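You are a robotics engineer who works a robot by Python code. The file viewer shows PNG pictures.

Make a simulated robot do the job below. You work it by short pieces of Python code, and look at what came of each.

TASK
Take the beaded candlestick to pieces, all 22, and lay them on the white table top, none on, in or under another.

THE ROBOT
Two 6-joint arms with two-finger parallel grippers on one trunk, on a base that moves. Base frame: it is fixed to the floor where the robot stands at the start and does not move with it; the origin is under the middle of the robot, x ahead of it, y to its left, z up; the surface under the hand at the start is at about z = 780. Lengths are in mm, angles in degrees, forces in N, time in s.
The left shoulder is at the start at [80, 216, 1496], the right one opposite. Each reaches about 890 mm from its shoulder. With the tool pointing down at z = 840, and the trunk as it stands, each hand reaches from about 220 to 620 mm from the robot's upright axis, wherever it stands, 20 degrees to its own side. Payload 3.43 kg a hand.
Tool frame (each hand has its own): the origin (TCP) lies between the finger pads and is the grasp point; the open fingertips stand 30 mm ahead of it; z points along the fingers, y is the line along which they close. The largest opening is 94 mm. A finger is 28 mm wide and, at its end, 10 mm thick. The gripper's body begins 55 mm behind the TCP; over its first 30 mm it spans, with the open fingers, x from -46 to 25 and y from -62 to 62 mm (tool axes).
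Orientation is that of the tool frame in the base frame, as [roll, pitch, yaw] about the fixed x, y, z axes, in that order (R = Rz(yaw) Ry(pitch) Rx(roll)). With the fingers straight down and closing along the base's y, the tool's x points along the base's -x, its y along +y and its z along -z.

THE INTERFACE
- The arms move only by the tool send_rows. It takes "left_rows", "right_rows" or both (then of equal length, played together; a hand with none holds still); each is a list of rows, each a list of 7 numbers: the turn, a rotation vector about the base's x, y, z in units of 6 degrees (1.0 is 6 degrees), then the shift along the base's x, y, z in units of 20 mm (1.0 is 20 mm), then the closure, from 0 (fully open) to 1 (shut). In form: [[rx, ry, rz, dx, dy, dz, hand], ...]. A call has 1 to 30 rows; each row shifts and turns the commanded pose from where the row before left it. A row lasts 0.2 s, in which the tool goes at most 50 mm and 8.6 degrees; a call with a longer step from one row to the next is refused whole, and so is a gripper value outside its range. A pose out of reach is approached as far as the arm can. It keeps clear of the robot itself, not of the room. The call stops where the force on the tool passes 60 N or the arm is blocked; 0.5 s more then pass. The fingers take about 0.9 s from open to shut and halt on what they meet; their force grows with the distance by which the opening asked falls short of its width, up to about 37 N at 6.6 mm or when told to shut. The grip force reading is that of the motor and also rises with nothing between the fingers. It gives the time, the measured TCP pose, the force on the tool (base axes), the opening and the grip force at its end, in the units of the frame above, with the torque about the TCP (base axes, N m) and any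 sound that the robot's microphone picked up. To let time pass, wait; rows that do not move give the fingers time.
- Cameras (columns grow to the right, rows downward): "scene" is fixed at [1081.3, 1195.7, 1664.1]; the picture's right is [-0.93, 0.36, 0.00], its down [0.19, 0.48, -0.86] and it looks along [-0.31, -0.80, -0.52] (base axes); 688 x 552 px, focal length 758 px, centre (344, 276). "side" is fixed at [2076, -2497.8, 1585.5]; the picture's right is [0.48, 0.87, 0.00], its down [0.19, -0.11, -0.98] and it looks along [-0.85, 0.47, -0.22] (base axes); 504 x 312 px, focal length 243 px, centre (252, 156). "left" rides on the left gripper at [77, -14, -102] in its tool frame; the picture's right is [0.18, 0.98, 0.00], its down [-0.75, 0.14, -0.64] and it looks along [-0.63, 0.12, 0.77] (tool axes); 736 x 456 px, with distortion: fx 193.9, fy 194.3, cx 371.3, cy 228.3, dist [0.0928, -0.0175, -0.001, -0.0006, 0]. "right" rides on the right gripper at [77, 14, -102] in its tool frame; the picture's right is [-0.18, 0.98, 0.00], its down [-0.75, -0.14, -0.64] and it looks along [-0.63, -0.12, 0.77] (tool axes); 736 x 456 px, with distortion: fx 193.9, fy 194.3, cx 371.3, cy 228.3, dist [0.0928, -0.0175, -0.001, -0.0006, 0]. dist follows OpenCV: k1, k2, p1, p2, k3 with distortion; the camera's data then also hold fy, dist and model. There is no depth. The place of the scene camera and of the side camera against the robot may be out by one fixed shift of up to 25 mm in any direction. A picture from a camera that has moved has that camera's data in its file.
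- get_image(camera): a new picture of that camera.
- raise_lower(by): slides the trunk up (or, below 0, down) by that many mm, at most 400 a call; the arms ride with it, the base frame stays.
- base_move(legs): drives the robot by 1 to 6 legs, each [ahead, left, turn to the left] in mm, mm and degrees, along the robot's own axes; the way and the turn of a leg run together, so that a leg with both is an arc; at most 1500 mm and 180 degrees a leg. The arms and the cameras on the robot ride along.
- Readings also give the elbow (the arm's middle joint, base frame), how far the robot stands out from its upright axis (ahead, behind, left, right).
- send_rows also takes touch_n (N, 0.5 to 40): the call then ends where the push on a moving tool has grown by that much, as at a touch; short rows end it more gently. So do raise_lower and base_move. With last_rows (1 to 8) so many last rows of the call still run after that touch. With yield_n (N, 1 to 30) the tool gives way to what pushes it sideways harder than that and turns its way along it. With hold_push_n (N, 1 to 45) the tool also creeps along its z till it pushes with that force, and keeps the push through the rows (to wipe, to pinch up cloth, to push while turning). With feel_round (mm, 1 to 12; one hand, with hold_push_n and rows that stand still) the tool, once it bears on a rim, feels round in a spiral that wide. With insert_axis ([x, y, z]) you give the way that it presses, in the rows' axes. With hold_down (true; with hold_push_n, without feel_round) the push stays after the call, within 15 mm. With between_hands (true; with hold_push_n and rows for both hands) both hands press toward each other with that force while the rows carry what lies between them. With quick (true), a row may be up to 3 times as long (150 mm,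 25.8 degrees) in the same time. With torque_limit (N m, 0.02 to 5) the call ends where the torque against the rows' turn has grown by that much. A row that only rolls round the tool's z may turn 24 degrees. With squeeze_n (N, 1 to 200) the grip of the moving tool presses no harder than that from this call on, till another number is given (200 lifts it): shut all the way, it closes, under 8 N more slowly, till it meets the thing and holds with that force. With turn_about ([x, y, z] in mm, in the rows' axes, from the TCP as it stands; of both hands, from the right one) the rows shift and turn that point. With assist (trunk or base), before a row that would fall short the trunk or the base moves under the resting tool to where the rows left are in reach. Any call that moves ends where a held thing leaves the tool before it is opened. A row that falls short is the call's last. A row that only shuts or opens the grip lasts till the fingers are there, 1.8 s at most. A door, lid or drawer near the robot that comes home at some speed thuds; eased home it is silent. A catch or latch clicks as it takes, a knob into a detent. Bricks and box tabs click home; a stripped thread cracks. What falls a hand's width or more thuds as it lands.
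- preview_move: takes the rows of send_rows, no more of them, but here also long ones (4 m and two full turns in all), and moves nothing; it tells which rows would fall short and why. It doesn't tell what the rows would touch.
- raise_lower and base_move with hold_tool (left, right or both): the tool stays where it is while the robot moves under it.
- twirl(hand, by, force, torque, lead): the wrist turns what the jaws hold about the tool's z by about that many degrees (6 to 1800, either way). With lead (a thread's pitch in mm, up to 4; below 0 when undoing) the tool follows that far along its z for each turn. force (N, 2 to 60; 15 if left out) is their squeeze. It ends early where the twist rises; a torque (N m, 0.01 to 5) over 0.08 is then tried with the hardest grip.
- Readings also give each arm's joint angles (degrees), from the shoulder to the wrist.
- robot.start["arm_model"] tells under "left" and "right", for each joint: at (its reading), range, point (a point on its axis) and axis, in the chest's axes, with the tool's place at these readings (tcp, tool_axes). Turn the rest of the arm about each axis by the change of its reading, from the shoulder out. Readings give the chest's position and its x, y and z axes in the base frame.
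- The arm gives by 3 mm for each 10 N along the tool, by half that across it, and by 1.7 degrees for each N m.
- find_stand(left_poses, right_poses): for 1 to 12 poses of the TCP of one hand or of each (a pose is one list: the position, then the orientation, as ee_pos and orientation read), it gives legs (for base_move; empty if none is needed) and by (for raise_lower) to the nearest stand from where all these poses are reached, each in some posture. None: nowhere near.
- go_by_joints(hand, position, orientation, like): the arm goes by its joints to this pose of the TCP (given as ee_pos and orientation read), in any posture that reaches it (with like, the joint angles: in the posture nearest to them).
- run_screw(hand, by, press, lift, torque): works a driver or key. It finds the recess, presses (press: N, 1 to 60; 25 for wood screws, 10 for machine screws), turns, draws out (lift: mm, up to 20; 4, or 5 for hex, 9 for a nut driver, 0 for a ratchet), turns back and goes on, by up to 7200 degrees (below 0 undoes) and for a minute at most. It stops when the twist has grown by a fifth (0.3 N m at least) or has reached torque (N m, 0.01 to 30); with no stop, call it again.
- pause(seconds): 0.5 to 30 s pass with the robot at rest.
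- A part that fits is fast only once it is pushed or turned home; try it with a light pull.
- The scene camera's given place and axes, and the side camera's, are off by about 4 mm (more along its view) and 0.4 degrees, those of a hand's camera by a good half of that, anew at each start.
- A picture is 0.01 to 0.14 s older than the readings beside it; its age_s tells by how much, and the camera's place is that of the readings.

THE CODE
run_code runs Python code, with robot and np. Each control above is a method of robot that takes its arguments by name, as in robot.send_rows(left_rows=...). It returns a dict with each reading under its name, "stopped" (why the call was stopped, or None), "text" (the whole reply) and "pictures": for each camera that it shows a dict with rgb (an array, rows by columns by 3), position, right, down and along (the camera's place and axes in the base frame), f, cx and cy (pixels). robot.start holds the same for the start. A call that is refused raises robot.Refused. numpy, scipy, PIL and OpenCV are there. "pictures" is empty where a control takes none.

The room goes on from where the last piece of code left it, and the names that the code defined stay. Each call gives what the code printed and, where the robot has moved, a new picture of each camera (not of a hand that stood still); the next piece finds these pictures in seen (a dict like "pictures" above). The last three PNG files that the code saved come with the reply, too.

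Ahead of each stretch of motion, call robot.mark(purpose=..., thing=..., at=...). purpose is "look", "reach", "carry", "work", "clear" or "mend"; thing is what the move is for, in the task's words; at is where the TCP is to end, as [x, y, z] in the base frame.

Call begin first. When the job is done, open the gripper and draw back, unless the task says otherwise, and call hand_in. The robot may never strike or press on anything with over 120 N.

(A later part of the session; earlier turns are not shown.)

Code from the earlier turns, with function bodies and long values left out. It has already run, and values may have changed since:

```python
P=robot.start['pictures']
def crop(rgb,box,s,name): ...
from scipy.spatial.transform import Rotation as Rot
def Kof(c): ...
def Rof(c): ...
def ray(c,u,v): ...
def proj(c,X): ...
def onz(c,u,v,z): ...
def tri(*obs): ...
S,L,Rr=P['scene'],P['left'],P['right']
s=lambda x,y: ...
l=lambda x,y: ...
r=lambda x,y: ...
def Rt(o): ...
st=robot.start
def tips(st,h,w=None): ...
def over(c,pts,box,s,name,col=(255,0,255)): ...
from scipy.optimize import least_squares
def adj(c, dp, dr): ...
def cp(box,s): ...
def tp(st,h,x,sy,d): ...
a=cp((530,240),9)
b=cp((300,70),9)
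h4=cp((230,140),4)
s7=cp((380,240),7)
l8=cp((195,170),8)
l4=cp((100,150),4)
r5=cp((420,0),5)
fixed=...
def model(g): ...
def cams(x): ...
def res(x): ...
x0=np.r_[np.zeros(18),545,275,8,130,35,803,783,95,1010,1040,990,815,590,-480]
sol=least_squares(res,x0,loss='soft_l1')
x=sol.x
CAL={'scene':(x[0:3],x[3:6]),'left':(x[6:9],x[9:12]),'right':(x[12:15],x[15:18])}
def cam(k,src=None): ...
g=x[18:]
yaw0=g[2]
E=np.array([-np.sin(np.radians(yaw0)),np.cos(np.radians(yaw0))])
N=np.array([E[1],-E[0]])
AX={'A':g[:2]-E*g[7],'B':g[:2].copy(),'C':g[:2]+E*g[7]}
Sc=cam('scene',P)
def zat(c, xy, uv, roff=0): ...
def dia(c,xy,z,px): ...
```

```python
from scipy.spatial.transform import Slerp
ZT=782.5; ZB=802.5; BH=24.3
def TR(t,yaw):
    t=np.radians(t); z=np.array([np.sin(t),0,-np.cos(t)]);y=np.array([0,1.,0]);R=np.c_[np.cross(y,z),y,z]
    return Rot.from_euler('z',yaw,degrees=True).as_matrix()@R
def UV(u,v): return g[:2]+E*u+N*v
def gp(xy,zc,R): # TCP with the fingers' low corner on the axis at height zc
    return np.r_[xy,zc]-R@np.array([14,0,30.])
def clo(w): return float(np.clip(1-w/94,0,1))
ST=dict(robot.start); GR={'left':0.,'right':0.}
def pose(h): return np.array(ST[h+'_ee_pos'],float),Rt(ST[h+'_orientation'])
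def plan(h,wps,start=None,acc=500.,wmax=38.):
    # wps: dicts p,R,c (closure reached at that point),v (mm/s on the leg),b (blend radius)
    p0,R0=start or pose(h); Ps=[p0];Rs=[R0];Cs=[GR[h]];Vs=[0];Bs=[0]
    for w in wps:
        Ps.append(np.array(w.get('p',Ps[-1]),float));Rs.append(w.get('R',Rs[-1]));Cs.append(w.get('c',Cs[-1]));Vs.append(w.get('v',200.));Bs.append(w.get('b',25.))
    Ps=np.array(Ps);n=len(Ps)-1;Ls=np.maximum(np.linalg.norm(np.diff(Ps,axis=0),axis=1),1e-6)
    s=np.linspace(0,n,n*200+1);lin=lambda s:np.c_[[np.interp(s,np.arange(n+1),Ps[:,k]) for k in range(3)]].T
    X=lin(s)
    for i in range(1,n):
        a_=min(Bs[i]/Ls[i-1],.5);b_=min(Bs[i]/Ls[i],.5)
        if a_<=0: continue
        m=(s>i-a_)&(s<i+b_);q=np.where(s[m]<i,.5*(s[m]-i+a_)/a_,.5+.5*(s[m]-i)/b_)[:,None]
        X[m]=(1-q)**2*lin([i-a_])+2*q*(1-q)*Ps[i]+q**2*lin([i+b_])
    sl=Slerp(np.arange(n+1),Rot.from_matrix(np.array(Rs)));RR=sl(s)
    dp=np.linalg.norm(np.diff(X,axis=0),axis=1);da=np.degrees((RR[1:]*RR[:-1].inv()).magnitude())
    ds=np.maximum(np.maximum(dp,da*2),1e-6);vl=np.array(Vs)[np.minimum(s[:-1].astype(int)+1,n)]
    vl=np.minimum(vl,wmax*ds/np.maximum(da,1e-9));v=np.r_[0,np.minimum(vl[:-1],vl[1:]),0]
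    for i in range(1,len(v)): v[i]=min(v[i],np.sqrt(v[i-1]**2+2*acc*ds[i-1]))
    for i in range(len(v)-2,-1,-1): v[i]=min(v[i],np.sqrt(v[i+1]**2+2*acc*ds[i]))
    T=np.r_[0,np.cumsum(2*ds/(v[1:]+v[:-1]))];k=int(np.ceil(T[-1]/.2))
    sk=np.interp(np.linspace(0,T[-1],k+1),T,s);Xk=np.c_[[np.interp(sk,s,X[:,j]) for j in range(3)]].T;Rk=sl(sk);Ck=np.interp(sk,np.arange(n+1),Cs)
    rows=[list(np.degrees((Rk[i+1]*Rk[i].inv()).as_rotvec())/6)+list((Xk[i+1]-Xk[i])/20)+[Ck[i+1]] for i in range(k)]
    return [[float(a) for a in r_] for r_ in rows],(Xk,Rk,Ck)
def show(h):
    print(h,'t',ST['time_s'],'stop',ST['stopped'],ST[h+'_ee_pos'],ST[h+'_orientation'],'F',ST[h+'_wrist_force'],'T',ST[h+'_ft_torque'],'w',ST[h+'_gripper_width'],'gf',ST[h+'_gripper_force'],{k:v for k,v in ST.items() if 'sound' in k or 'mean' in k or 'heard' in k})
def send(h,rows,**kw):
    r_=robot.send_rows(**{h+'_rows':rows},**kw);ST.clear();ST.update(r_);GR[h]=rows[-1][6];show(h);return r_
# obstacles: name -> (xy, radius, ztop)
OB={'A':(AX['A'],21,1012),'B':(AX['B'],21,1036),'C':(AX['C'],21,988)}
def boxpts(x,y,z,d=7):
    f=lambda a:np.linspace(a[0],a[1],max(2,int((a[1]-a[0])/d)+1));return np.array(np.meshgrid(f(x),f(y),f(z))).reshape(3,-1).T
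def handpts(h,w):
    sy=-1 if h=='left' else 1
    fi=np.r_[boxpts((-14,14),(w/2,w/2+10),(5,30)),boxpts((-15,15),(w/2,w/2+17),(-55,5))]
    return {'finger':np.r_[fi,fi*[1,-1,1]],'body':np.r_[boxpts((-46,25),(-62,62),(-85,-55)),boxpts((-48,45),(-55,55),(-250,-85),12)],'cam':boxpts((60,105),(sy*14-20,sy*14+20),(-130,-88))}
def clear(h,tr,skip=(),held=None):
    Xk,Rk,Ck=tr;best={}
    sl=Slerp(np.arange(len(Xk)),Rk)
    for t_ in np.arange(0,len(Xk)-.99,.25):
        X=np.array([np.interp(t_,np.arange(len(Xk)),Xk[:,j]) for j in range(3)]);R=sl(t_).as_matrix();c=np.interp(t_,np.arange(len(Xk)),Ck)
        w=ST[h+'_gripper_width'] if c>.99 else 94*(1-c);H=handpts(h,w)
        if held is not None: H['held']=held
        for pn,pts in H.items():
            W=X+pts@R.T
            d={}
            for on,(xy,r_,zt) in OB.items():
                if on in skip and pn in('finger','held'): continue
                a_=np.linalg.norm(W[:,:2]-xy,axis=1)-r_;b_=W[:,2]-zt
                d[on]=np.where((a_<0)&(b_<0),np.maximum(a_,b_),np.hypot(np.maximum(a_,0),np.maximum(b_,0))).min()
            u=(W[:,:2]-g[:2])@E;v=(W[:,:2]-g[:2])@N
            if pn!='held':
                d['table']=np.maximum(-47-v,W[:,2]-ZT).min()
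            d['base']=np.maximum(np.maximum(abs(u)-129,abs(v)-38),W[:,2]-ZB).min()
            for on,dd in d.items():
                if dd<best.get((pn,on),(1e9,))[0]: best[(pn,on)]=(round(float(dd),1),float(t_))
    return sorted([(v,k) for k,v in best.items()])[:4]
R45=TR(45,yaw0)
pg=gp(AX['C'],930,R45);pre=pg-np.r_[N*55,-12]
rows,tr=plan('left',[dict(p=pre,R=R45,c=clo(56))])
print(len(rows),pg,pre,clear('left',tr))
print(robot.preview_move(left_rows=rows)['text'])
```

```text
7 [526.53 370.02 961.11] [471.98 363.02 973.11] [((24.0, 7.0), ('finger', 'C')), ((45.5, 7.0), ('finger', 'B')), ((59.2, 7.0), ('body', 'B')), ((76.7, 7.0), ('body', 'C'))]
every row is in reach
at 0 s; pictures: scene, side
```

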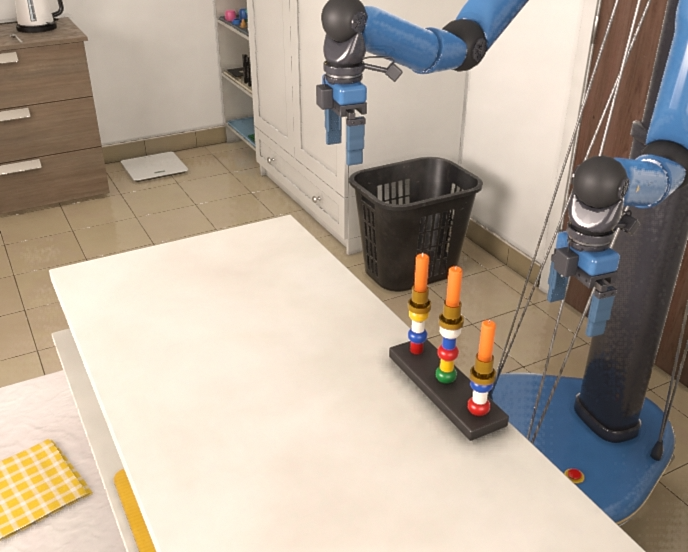

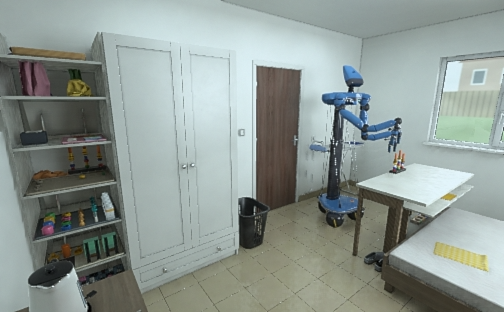

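```python
robot.mark(purpose='reach',thing='left candle of the candlestick',at=[float(a) for a in pg])
r_=send('left',rows);print(r_['text']);print(r_['pictures'].keys())
def circ(xy,z,r,n=16): 
    a=np.linspace(0,2*np.pi,n,endpoint=False);return np.c_[xy[0]+r*np.cos(a),xy[1]+r*np.sin(a),np.full(n,z)]
def snap(k):
    return cam(k,robot.get_image(camera=k)['pictures'])
Lc=snap('left');L1=Lc
pts=np.vstack([np.r_[circ(AX[k],z,11.2),circ(AX[k],z-63.5,14.6),circ(AX[k],z-97,20.4)] for k,z in zip('ABC',(1006.6,1031,983.2))])
over(Lc,pts,(150,20,510,300),4,'a.png')
```

```text
left t 1.9 stop None [472.4, 359.3, 973.3] [179.9, 44.7, -172.9] F [0.7, -0.4, 0.3] T [-0.01, 0.01, -0.01] w 55.9 gf 0.0 {}
time_s: 1.9
left_ee_pos: [472.4, 359.3, 973.3]
left_orientation: [179.9, 44.7, -172.9]
left_wrist_force: [0.7, -0.4, 0.3]
left_ft_torque: [-0.01, 0.01, -0.01]
left_gripper_width: 55.9
left_gripper_force: 0.0
left_joint angles: [26.8, -12.2, 0.0, 106.3, 17.4, -52.3, -25.1]
left_elbow: [42.8, 199.4, 1133.8]
right_ee_pos: [638.0, 2.1, 1168.0]
right_orientation: [179.9, -0.1, -180.0]
right_wrist_force: [-0.5, -0.7, -0.7]
right_ft_torque: [-0.01, 0.0, 0.0]
right_gripper_width: 94.0
right_gripper_force: 0.0
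right_joint angles: [-21.3, 47.8, 0.0, 66.0, 0.0, -113.8, 21.3]
right_elbow: [352.5, -110.0, 1280.6]
left joints allow a turn about the tool's z of: [140.0, -190.0]
trunk travel left (down, up): [-827.0, 13.0]
robot x, y, heading: [5.7, 0.9, -0.2]
stands out: [689.0, 332.0, 404.0, 306.0]
chest position: [-0.2, 0.2, 1495.6]
chest axes: [[1.0, 0.0, -0.0002], [0.0, 1.0, 0.0], [0.0002, 0.0, 1.0]]
dict_keys([])
at 2 s; pictures: scene, left, side, a.png
```

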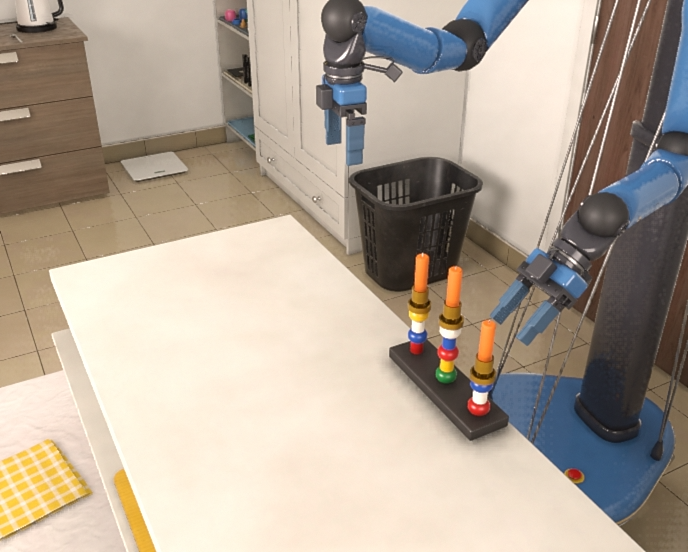

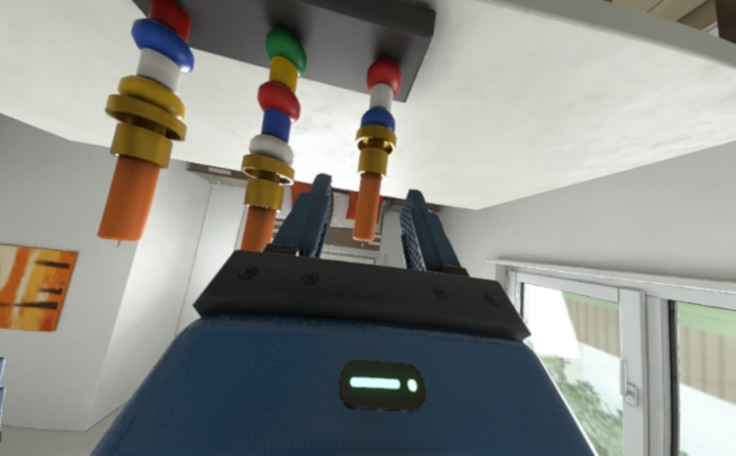

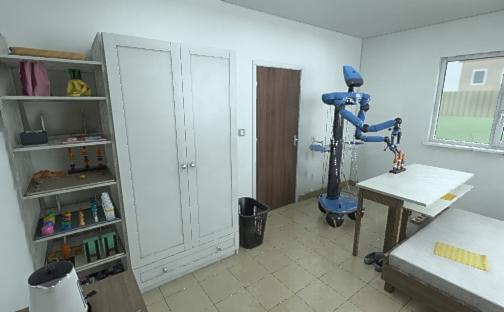

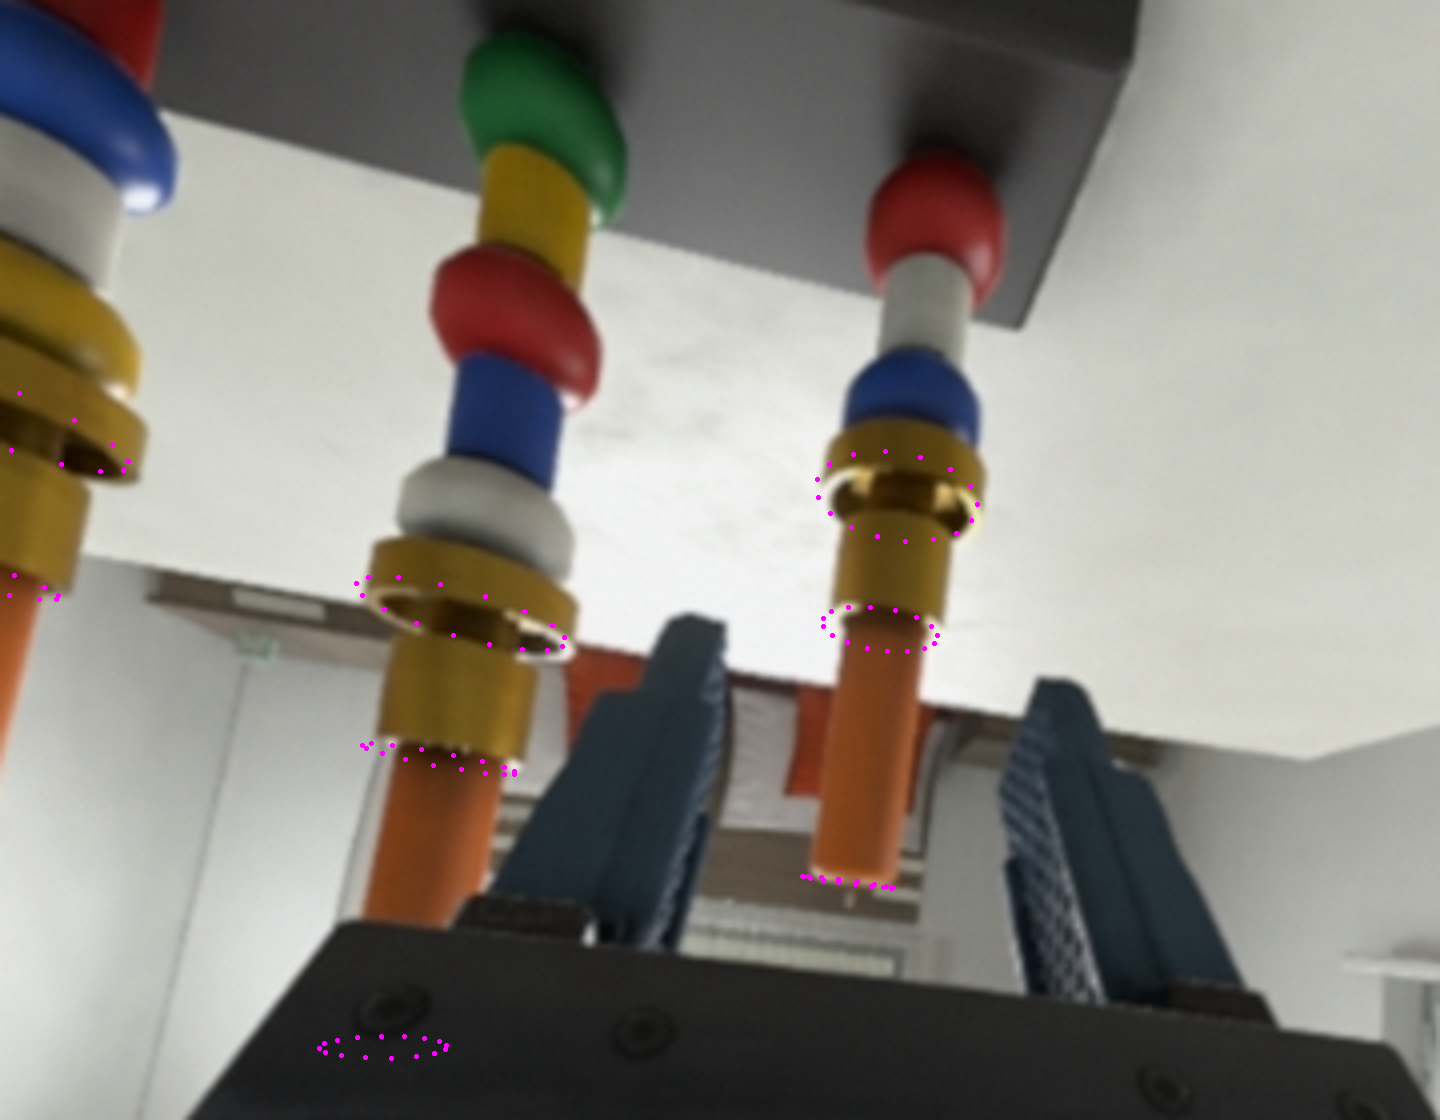

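```python
r_=robot.get_image(camera='left');print(r_['text']);print({k:v for k,v in r_['pictures']['left'].items() if k!='rgb'})
L1raw=r_['pictures']['left']
p_,R_=pose('left');print(p_+R_@[77,-14,-102])
over(Lc,[],(90,0,450,260),4,'a.png')
S1=robot.get_image(camera='scene')['pictures']['scene']
over(cam('scene',{'scene':S1}),tips(ST,'left'),(470,250,590,360),8,'b.png')
```

```text
taken
{'position': array([349.5, 328.6, 991.8]), 'right': array([-0.25,  0.96, -0.13]), 'down': array([0.06, 0.15, 0.99]), 'along': array([ 0.97,  0.24, -0.1 ]), 'f': 193.9, 'cx': 371.3, 'cy': 228.3, 'fy': 194.3, 'dist': array([ 0.09, -0.02, -0.  , -0.  ,  0.  ]), 'model': 'radial', 'age_s': 0.028}
[348.66 329.6  991.62]
at 2 s; pictures: a.png, b.png
```

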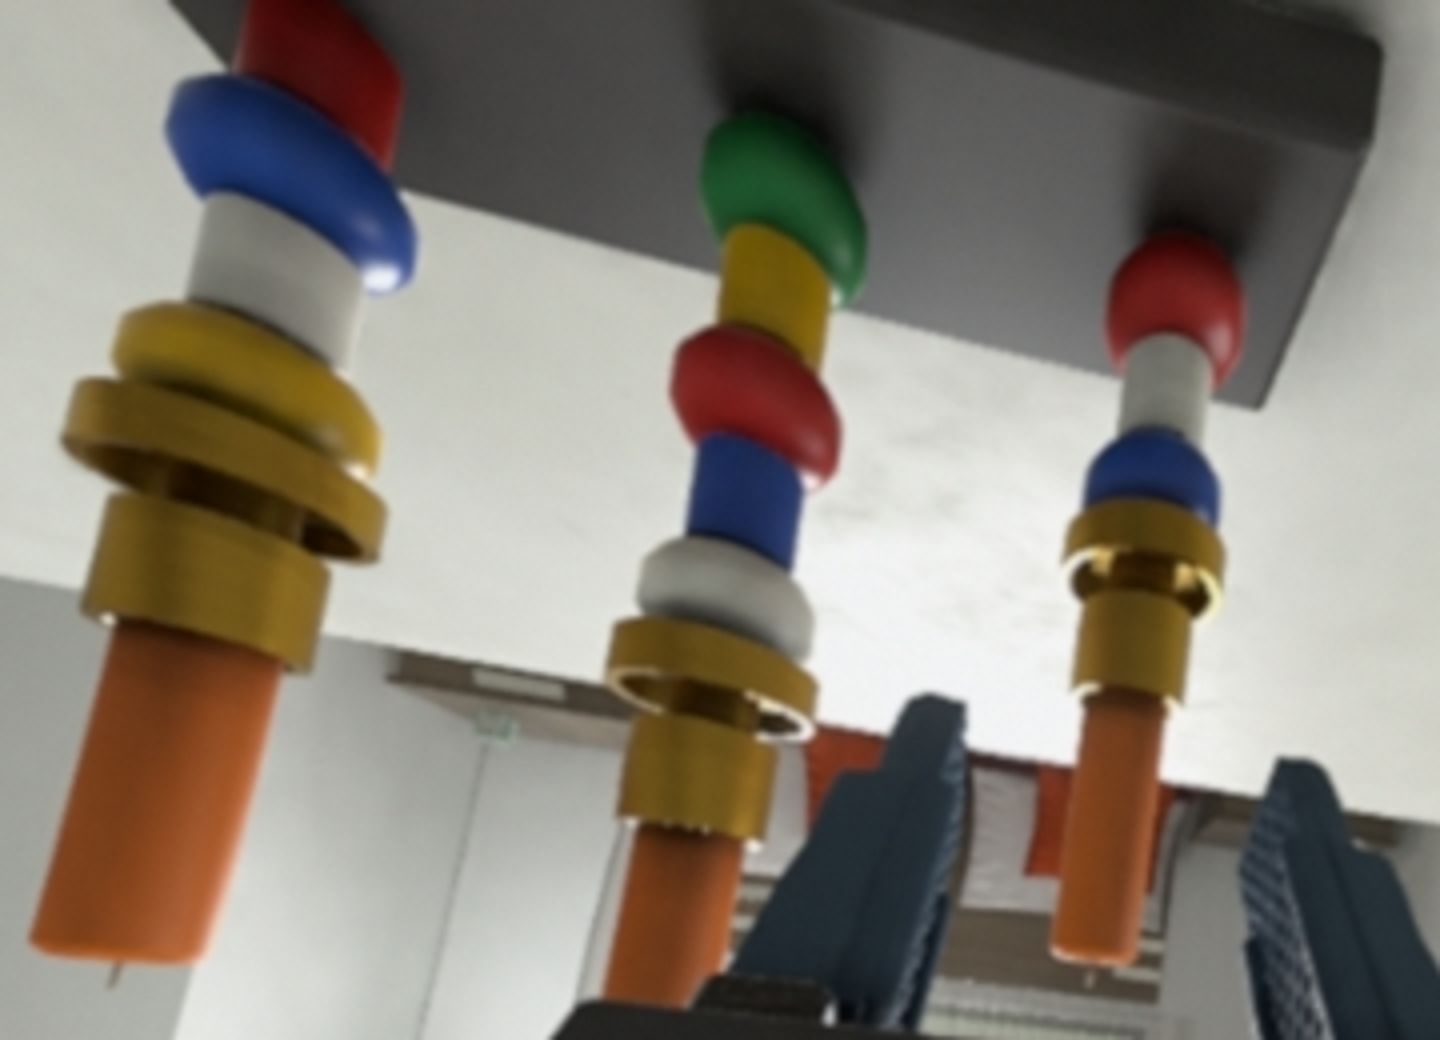

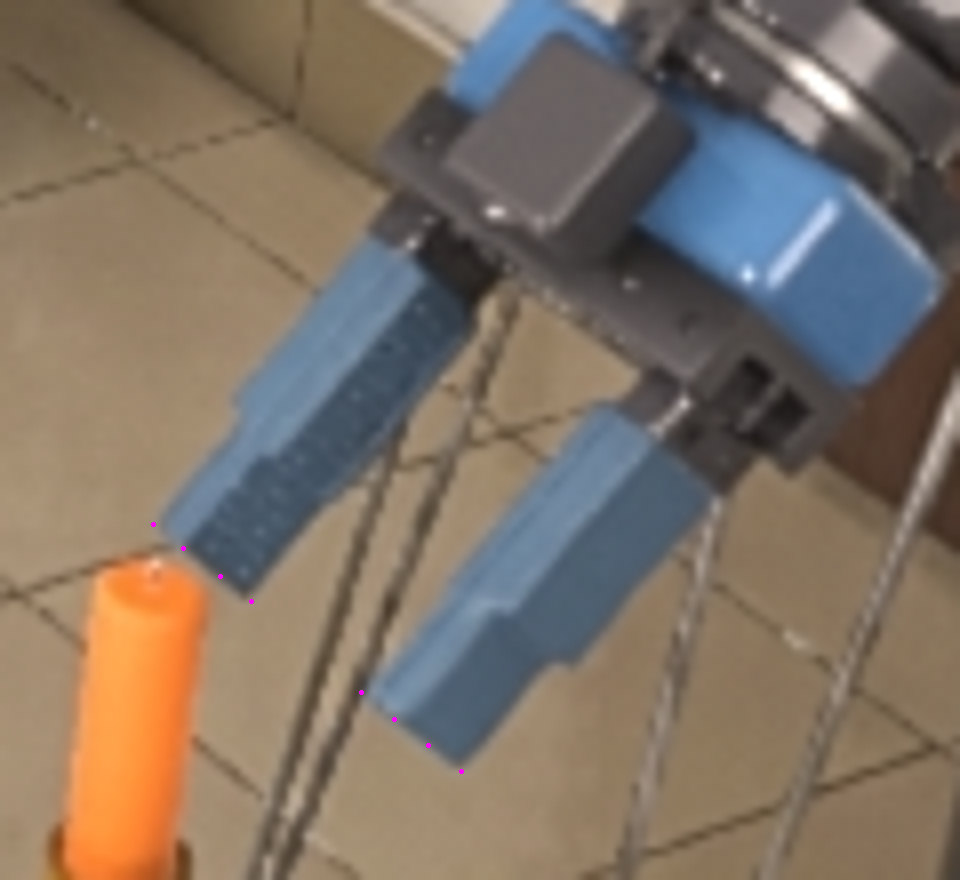

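```python
def FK(h,st):
    m=robot.start['arm_model'][h];q=np.radians(np.array(st[h+'_joint angles'])-m['at']);p=np.array(m['tcp']);R=np.array(m['tool_axes']).T
    for i in range(6,-1,-1):
        ax=np.array(m['axis'][i])
        if np.linalg.norm(ax)<.5: continue
        Q=Rot.from_rotvec(ax*q[i]).as_matrix();p=Q@(p-m['point'][i])+m['point'][i];R=Q@R
    C=np.array(st['chest axes']).T;return C@p+st['chest position'],C@R
for st_,c_,h in[(robot.start,L,'left'),(ST,L1raw,'left'),(robot.start,Rr,'right')]:
    R_=Rt(st_[h+'_orientation']);print(h,'cam in tool',R_.T@(c_['position']-st_[h+'_ee_pos']),'FK-read',FK(h,st_)[0]-st_[h+'_ee_pos'])
m4=cp((90,0),4);a8=cp((470,250),8)
ST1=dict(ST)
fixed2=fixed+[('S',tp(ST1,'left',13.3,-1,0),a8(248,598)),('S',tp(ST1,'left',13.3,1,9),a8(461,767)),('S',tp(ST1,'left',-13.3,1,0),a8(366,695)),('M',tp(ST1,'left',13.3,-1,0),m4(964,703)),('M',tp(ST1,'left',13.3,1,0),m4(1279,760))]
def model2(g):
    cx,cy,yaw,hl,hw,zt,z0,pi,zA,zB,zC,zb,tx,ty=g[:14];bh=g[14];dz=g[15]
    e=np.array([-np.sin(np.radians(yaw)),np.cos(np.radians(yaw)),0]);n=np.array([e[1],-e[0],0])
    f=lambda u,v,z:np.array([cx,cy,z])+e*u+n*v
    return model(g[:14])+[('M',f(hl,-hw,zt),m4(1372,148)),('M',f(hl,-hw,z0),m4(1383,43)),('M',f(hl,hw,zt),m4(1261,409)),
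     ('M',f(-pi,0,zA),m4(119,952)),('M',f(pi,0,zC),m4(1094,955)),('M',f(pi,0,zb),m4(1175,315)),('M',f(0,0,zb),m4(783,210)),
     ('M',f(-pi,0,zb+bh),m4(292,183)),('S',f(-pi,0,zb+bh),s7(263,668)),('M',f(0,0,zb+2*bh),m4(757,407)),('S',f(0,0,zb+2*bh),s7(476,790)),
     ('M',f(pi,0,zC-dz),m4(1127,703)),('M',f(0,0,zB-dz),m4(690,835)),('M',f(-pi,0,zA-dz),m4(197,637))]
def res2(x):
    C=cams(x);C['M']=adj(L1raw,x[6:9],x[9:12]);o=[]
    for k,X,uv in fixed2+model2(x[18:]): o+=list((proj(C[k],X)[0]-uv)/0.6)
    o+=list(x[0:3]/15)+list(x[3:6]/.35)+list(x[6:9]/[2,2,3])+list(x[9:12]/.22)+list(x[12:15]/[2,2,3])+list(x[15:18]/.22)
    return np.array(o)
sol=least_squares(res2,np.r_[x,24.3,63.5],loss='soft_l1');x2=sol.x
print(x2[:18].reshape(6,3));print(x2[18:]);print(res2(x2)[:-18].reshape(-1,2).T*.6)
```

```text
left cam in tool [  76.27  -16.25 -102.13] FK-read [-0.51 -0.98  0.72]
left cam in tool [  76.37  -15.1  -101.63] FK-read [-0.63  0.33  0.81]
right cam in tool [  77.68   14.08 -102.74] FK-read [-0.69 -0.28  0.81]
[[-16.68   2.43   0.96]
 [  0.45  -0.13   0.14]
 [  3.88  -1.77   1.23]
 [  0.11  -0.07  -0.08]
 [ -2.29   0.38  -0.7 ]
 [ -0.18  -0.45  -0.03]]
[ 550.16  278.14    7.18  128.81   37.54  803.53  783.09   95.05 1006.41
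 1031.7   982.24  815.99  598.91 -470.08   23.92   65.46]
[[ 0.67  0.93  0.08 -0.09  0.07  0.04  0.24 -0.3  -0.28 -0.08 -0.15  0.02
  -0.08 -0.1   2.    1.38 -0.27 -0.58  0.45 -0.29 -0.11  0.13 -2.09 -0.18
  -0.27  1.02  0.16 -0.45 -0.73 -0.44 -0.08 -0.11  0.06  0.05  0.66  1.35
  -0.05  0.27 -0.3   0.33 -0.03 -0.16 -0.07 -0.19  0.43 -0.07 -0.05  0.19
   0.23 -0.72 -0.39 -0.06  0.49  0.34 -0.36  0.25 -0.02 -0.34  0.06 -0.05]
 [ 0.2   0.07  0.06 -0.53 -0.69  0.15  0.11  0.33  0.15 -0.15  0.29  0.02
  -0.12 -0.2   0.21 -0.47  0.01  1.01  0.14 -0.04 -0.31 -0.3  -1.33 -0.61
  -0.07 -0.4   0.33  0.04  0.67  0.4   0.32  0.49  0.66  0.48  0.4  -1.46
   0.25 -0.81  0.11 -0.22  0.95 -0.12 -0.    0.01  0.08  0.35 -2.35  0.08
  -0.72  1.05  0.61  0.09  0.21 -0.74 -0.09  0.26 -0.13 -0.27 -0.11  0.3 ]]
at 2 s; pictures: none, as the robot has not moved
```

```python
x=x2;g=x[18:];yaw0=g[2]
CAL={'scene':(x[0:3],x[3:6]),'left':(x[6:9],x[9:12]),'right':(x[12:15],x[15:18])}
E=np.array([-np.sin(np.radians(yaw0)),np.cos(np.radians(yaw0))]);N=np.array([E[1],-E[0]])
AX={'A':g[:2]-E*g[7],'B':g[:2].copy(),'C':g[:2]+E*g[7]};print(AX)
ZT=783.;ZB=803.3;BH=24.
def pose(h):
    p,R=FK(h,ST);p=p-[-.6,-.3,.8]
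    R2=Rt(ST[h+'_orientation']);Rm=Rot.from_matrix(np.array([R,R2])).mean().as_matrix()
    return (p+np.array(ST[h+'_ee_pos']))/2,Rm
def show(h):
    p,R=pose(h)
    print(h,'t',ST['time_s'],'stop',ST['stopped'],p,Rot.from_matrix(R).as_euler('xyz',degrees=True),'F',ST[h+'_wrist_force'],'T',ST[h+'_ft_torque'],'w',ST[h+'_gripper_width'],'gf',ST[h+'_gripper_force'],{k:v for k,v in ST.items() if 'sound' in k or 'mean' in k or 'heard' in k})
R45=TR(45,yaw0);pg=gp(AX['C'],930,R45)
rows,tr=plan('left',[dict(p=pg,R=R45,v=90)])
print(pg,clear('left',tr,skip='C'))
send('left',rows)
def tool_of(h,X):
    p,R=pose(h);return (np.array(X)-p)@R
print('axis in tool',tool_of('left',np.r_[AX['C'],950]))
Lc=snap('left');p_,R_=pose('left')
over(Lc,np.r_[circ(AX['C'],982.5,11.2),circ(AX['C'],917.5,14.6),tips(ST,'left')],(270,60,470,290),5,'a.png')
```

```text
{'A': array([562.04, 183.84]), 'B': array([550.16, 278.14]), 'C': array([538.27, 372.45])}
[527.05 371.03 961.11] [((16.5, 5.0), ('body', 'B')), ((28.8, 5.0), ('body', 'C')), ((28.9, 4.0), ('finger', 'B')), ((94.3, 5.0), ('cam', 'C'))]
left t 3.4 stop None [528.14 373.46 961.38] [-179.81   45.3  -172.76] F [1.0, -0.4, 0.9] T [0.02, 0.0, 0.0] w 55.9 gf 0.0 {}
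axis in tool [ 1.11 -2.24 15.07]
at 3 s; pictures: scene, left, side, a.png
```

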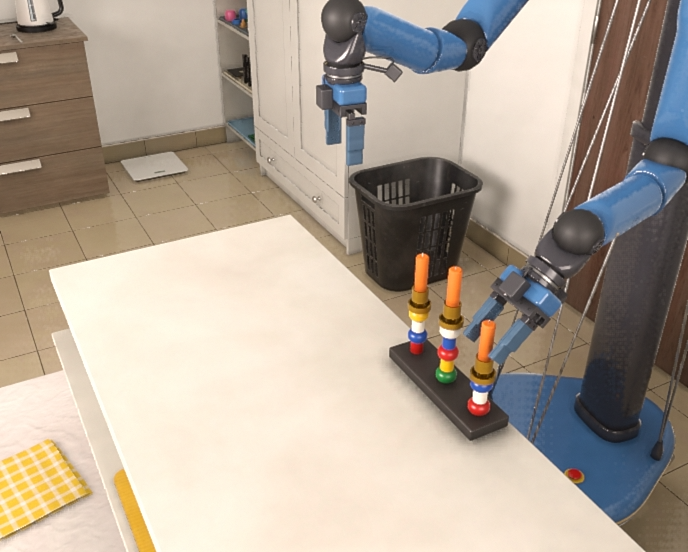

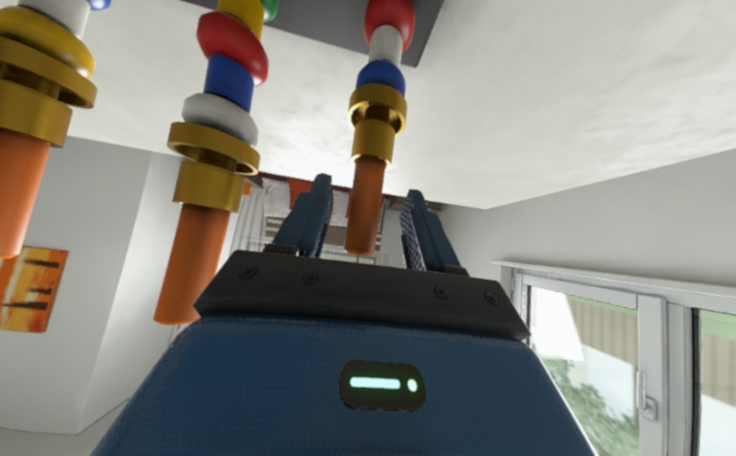

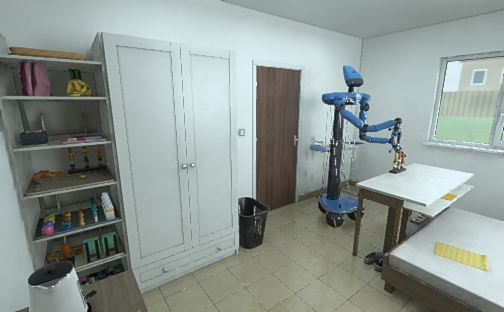

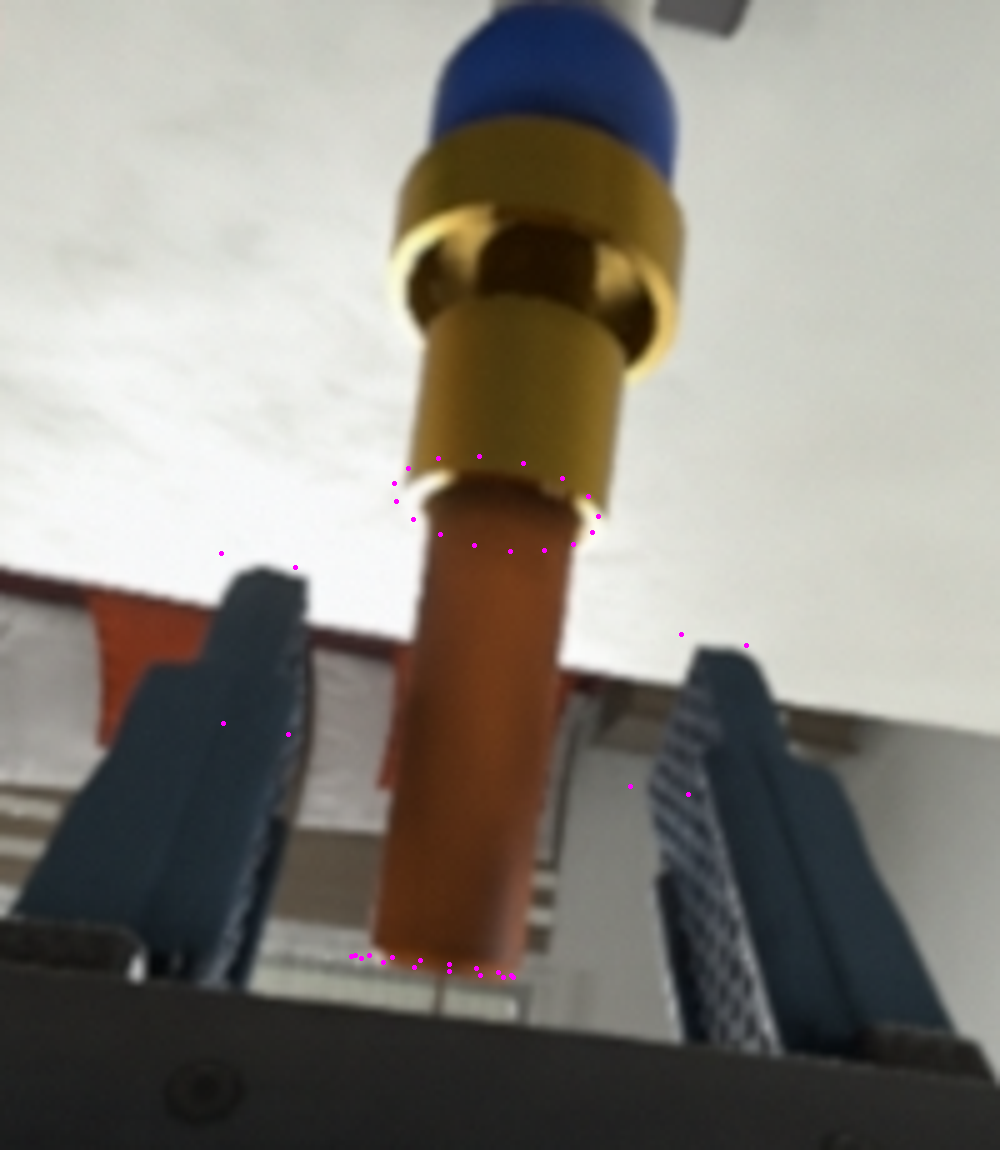

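```python
CMD={'left':[np.array([527.7,373.8,961.2]),pose('left')[1]],'right':list(pose('right'))}
CMD['left'][1]=R45.copy()
def send(h,rows,**kw):
    r_=robot.send_rows(**{h+'_rows':rows},**kw);ST.clear();ST.update(r_);GR[h]=rows[-1][6]
    if r_['stopped']: CMD[h]=list(pose(h))
    else:
        for q in rows:
            CMD[h]=[CMD[h][0]+20*np.array(q[3:6]),Rot.from_rotvec(np.radians(6*np.array(q[:3]))).as_matrix()@CMD[h][1]]
    show(h);print('   err',pose(h)[0]-CMD[h][0]);return r_
def row(d=(0,0,0),c=1.): return [0.,0.,0.]+[float(a)/20 for a in d]+[float(c)]
send('left',[row((0.2,-1.8,0),clo(40)),row(c=1)],squeeze_n=15)
robot.mark(purpose='work',thing='left candle, out of its cup',at=[float(a) for a in CMD['left'][0]+[0,0,12]])
r_=send('left',[row((0,0,3))]*4,touch_n=8);print(r_['text'][:300])
```

```text
left t 5.6 stop None [528.05 372.16 961.82] [-179.83   45.14 -172.66] F [0.0, 0.3, 0.2] T [-0.04, -0.03, 0.01] w 24.9 gf 12.9 {}
   err [0.15 0.16 0.62]
left t 6.7 stop None [526.51 371.4  972.2 ] [-179.79   45.11 -172.63] F [-0.3, 0.2, 0.2] T [-0.03, 0.0, 0.0] w 24.9 gf 12.3 {}
   err [-1.39 -0.6  -1.  ]
time_s: 6.7
left_ee_pos: [526.4, 371.1, 972.4]
left_orientation: [-179.8, 45.1, -172.6]
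left_wrist_force: [-0.3, 0.2, 0.2]
left_ft_torque: [-0.03, 0.0, 0.0]
left_gripper_width: 24.9
left_gripper_force: 12.3
left_joint angles: [24.5, -3.8, 0.0, 97.9, 15.8, -51.4, -22.3]
left_elbow: [91.6, 222.4, 1132
at 7 s; pictures: scene, left, side
```

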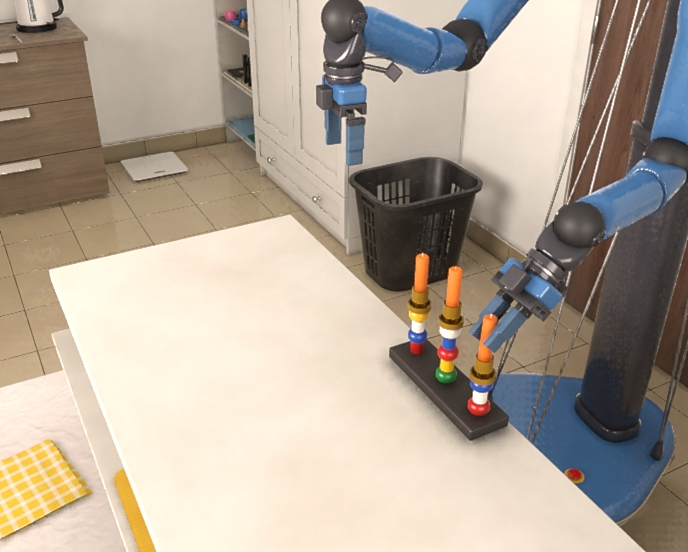

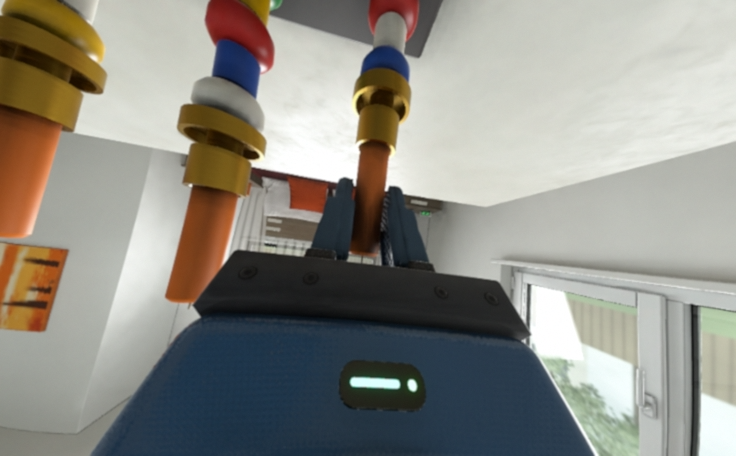

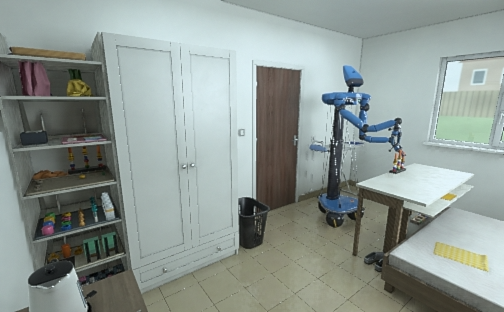

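```python
_plan=plan
def plan(h,wps,start=None,**kw): return _plan(h,wps,start=start or tuple(CMD[h]),**kw)
spot=UV(320,185);p0=CMD['left'][0]
R_pl=TR(45,yaw0)
tgt=gp(spot,1050,R_pl)
rows,tr=plan('left',[dict(p=p0+[0,0,50],v=90,b=22),dict(p=tgt,R=R_pl)])
OB['C']=(AX['C'],21,921)
print(spot,tgt,len(rows),clear('left',tr,skip='C'))
pv=robot.preview_move(left_rows=rows)['text'];print(pv)
if pv.startswith('every'):
    robot.mark(purpose='carry',thing='left candle',at=[float(a) for a in gp(spot,816,R_pl)])
    r_=send('left',rows);print(ST['left_joint angles'],ST['chest position'])
    Lc=snap('left');over(Lc,[],(290,80,450,270),6,'a.png')
```

```text
[693.69 618.77] [ 682.46  617.35 1081.11] 12 [((18.9, 0.0), ('body', 'B')), ((45.8, 2.0), ('finger', 'B')), ((86.6, 0.0), ('body', 'C')), ((107.5, 3.75), ('cam', 'B'))]
every row is in reach
left t 9.6 stop None [ 681.9   616.13 1080.84] [-179.71   45.18 -172.64] F [0.8, -0.1, -0.6] T [-0.01, -0.01, 0.0] w 24.9 gf 12.4 {}
   err [-0.57 -1.23 -0.28]
[39.9, 44.1, 0.0, 46.3, 28.5, -53.8, -42.0] [-0.3, 0.3, 1495.6]
at 10 s; pictures: scene, left, side, a.png
```

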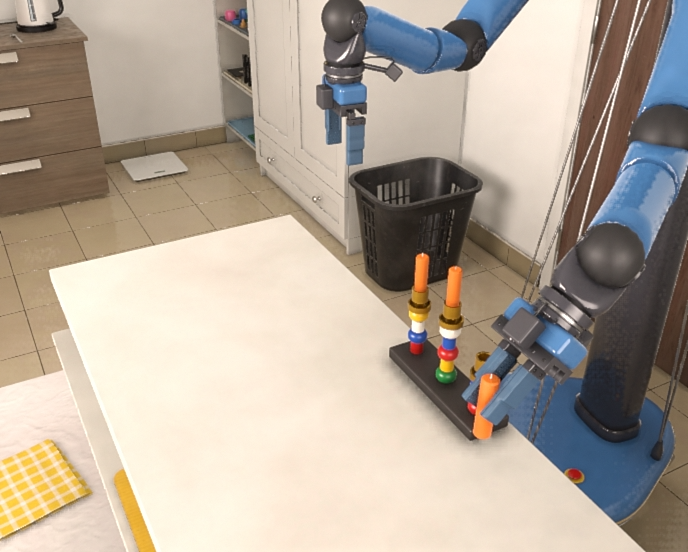

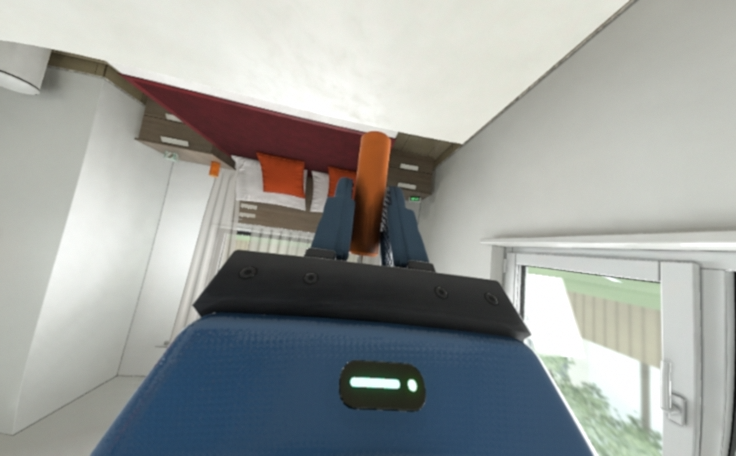

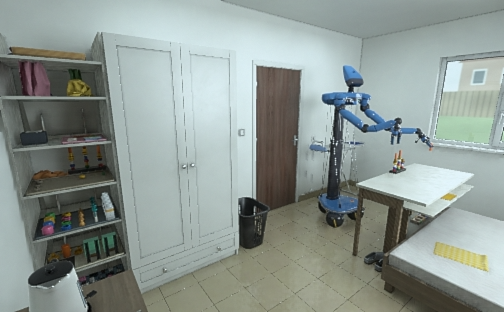

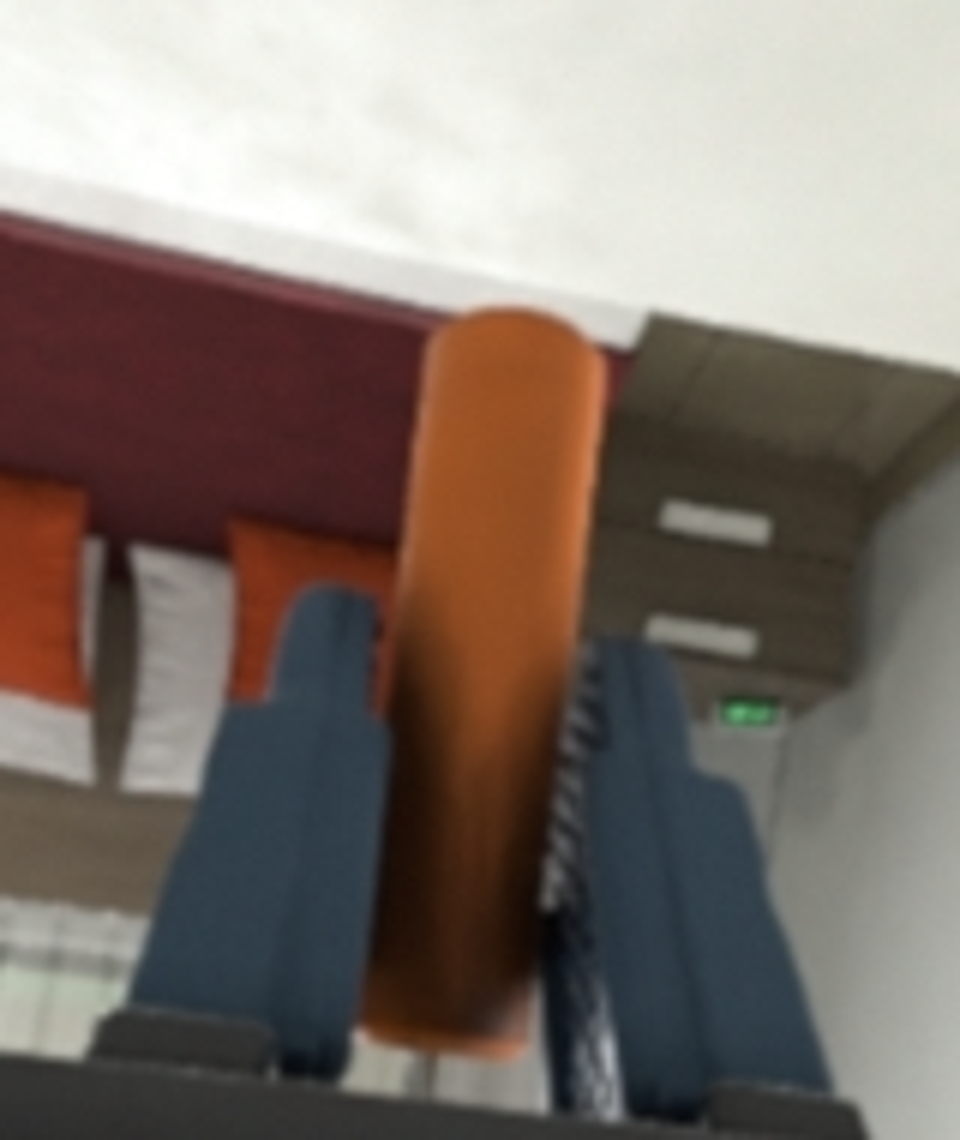

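```python
c6=cp((290,80),6);p_,R_=pose('left');cor=p_+R_@[14,0,30]
zb_=zat(Lc,cor[:2],c6(515,308),11.2);zt_=zat(Lc,cor[:2],c6(440,1048),0)
Sc=snap('scene')
print('corner',cor,'bottom',zb_-cor[2],'top',zt_-cor[2], 'scene bottom',zat(Sc,cor[:2],(483,438.5),11.2)-cor[2])
gap=zb_-ZT;print('gap',gap)
if 225<gap<240:
    r_=robot.raise_lower(by=-220);ST.clear();ST.update(r_);show('left');show('right')
    for h in CMD: CMD[h][0]=CMD[h][0]-[0,0,220]
    print(pose('left')[0]-CMD['left'][0],ST['chest position'])
```

```text
corner [ 693.23  617.43 1049.76] bottom -29.961159604384648 top 50.13884039563368 scene bottom -25.961159604383738
gap 236.8000000000568
left t 12.7 stop None [682.36 615.6  860.42] [-179.77   45.16 -172.74] F [-0.6, 0.7, -0.2] T [0.0, 0.01, 0.01] w 24.9 gf 13.0 {}
right t 12.7 stop None [638.07   2.1  949.21] [179.95  -0.05 180.  ] F [-0.8, -1.0, -1.3] T [0.01, 0.01, -0.01] w 94.0 gf 0.0 {}
[-0.1  -1.75 -0.69] [-0.1, 0.4, 1275.1]
at 13 s; pictures: scene, right, left, side
```

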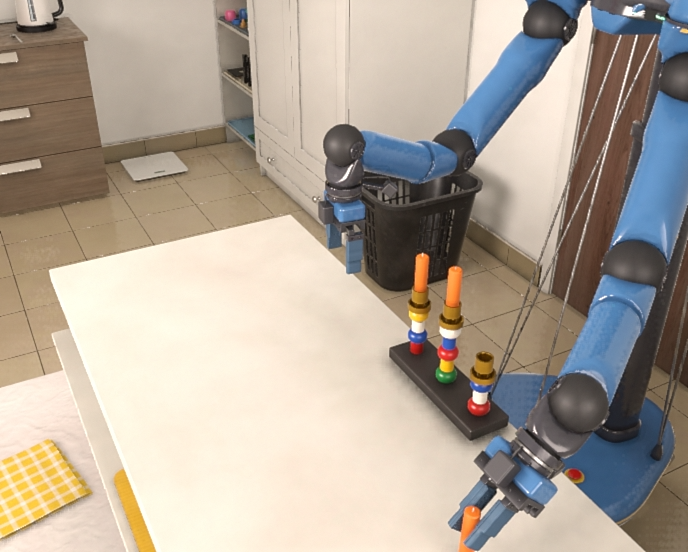

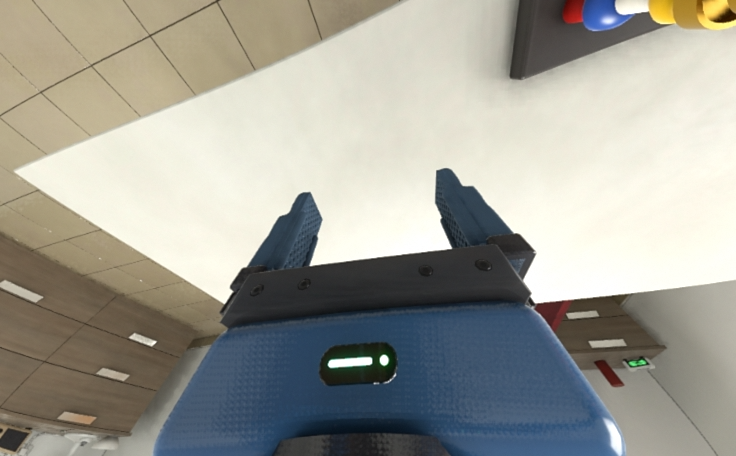

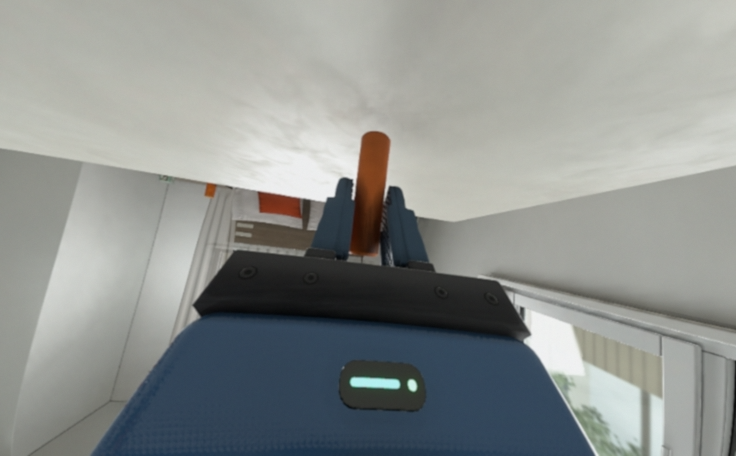

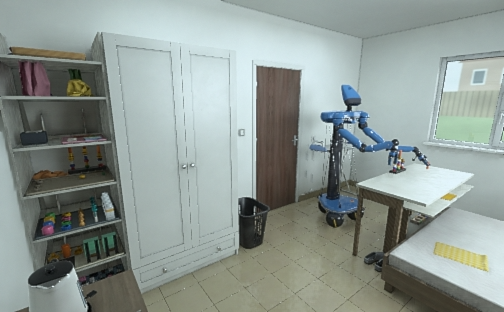

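```python
r_=send('left',[row((0,0,-d)) for d in (5,5,2.5,1.5,1,1,1,1,1,1,1,1,1,1)],touch_n=2.5)
p_,R_=pose('left');print(p_+R_@[14,0,30]);print(r_['text'][:200])
```

```text
left t 15.5 stop stopped in row 12 (left hand): the force on the tool changed by as much as was asked; the commanded pose now lies on the row's line, as far along as the tool got [684.11 616.01 841.76] [-179.72   45.16 -172.68] F [-0.2, 0.1, 0.4] T [0.0, -0.01, 0.02] w 24.9 gf 12.5 {}
   err [0. 0. 0.]
[695.43 617.31 810.68]
time_s: 15.5
left_ee_pos: [684.4, 615.5, 841.9]
left_orientation: [-179.7, 45.2, -172.7]
left_wrist_force: [-0.2, 0.1, 0.4]
left_ft_torque: [0.0, -0.01, 0.02]
left_gripper_width: 24.9
left_gripper_for
at 16 s; pictures: scene, left, side
```

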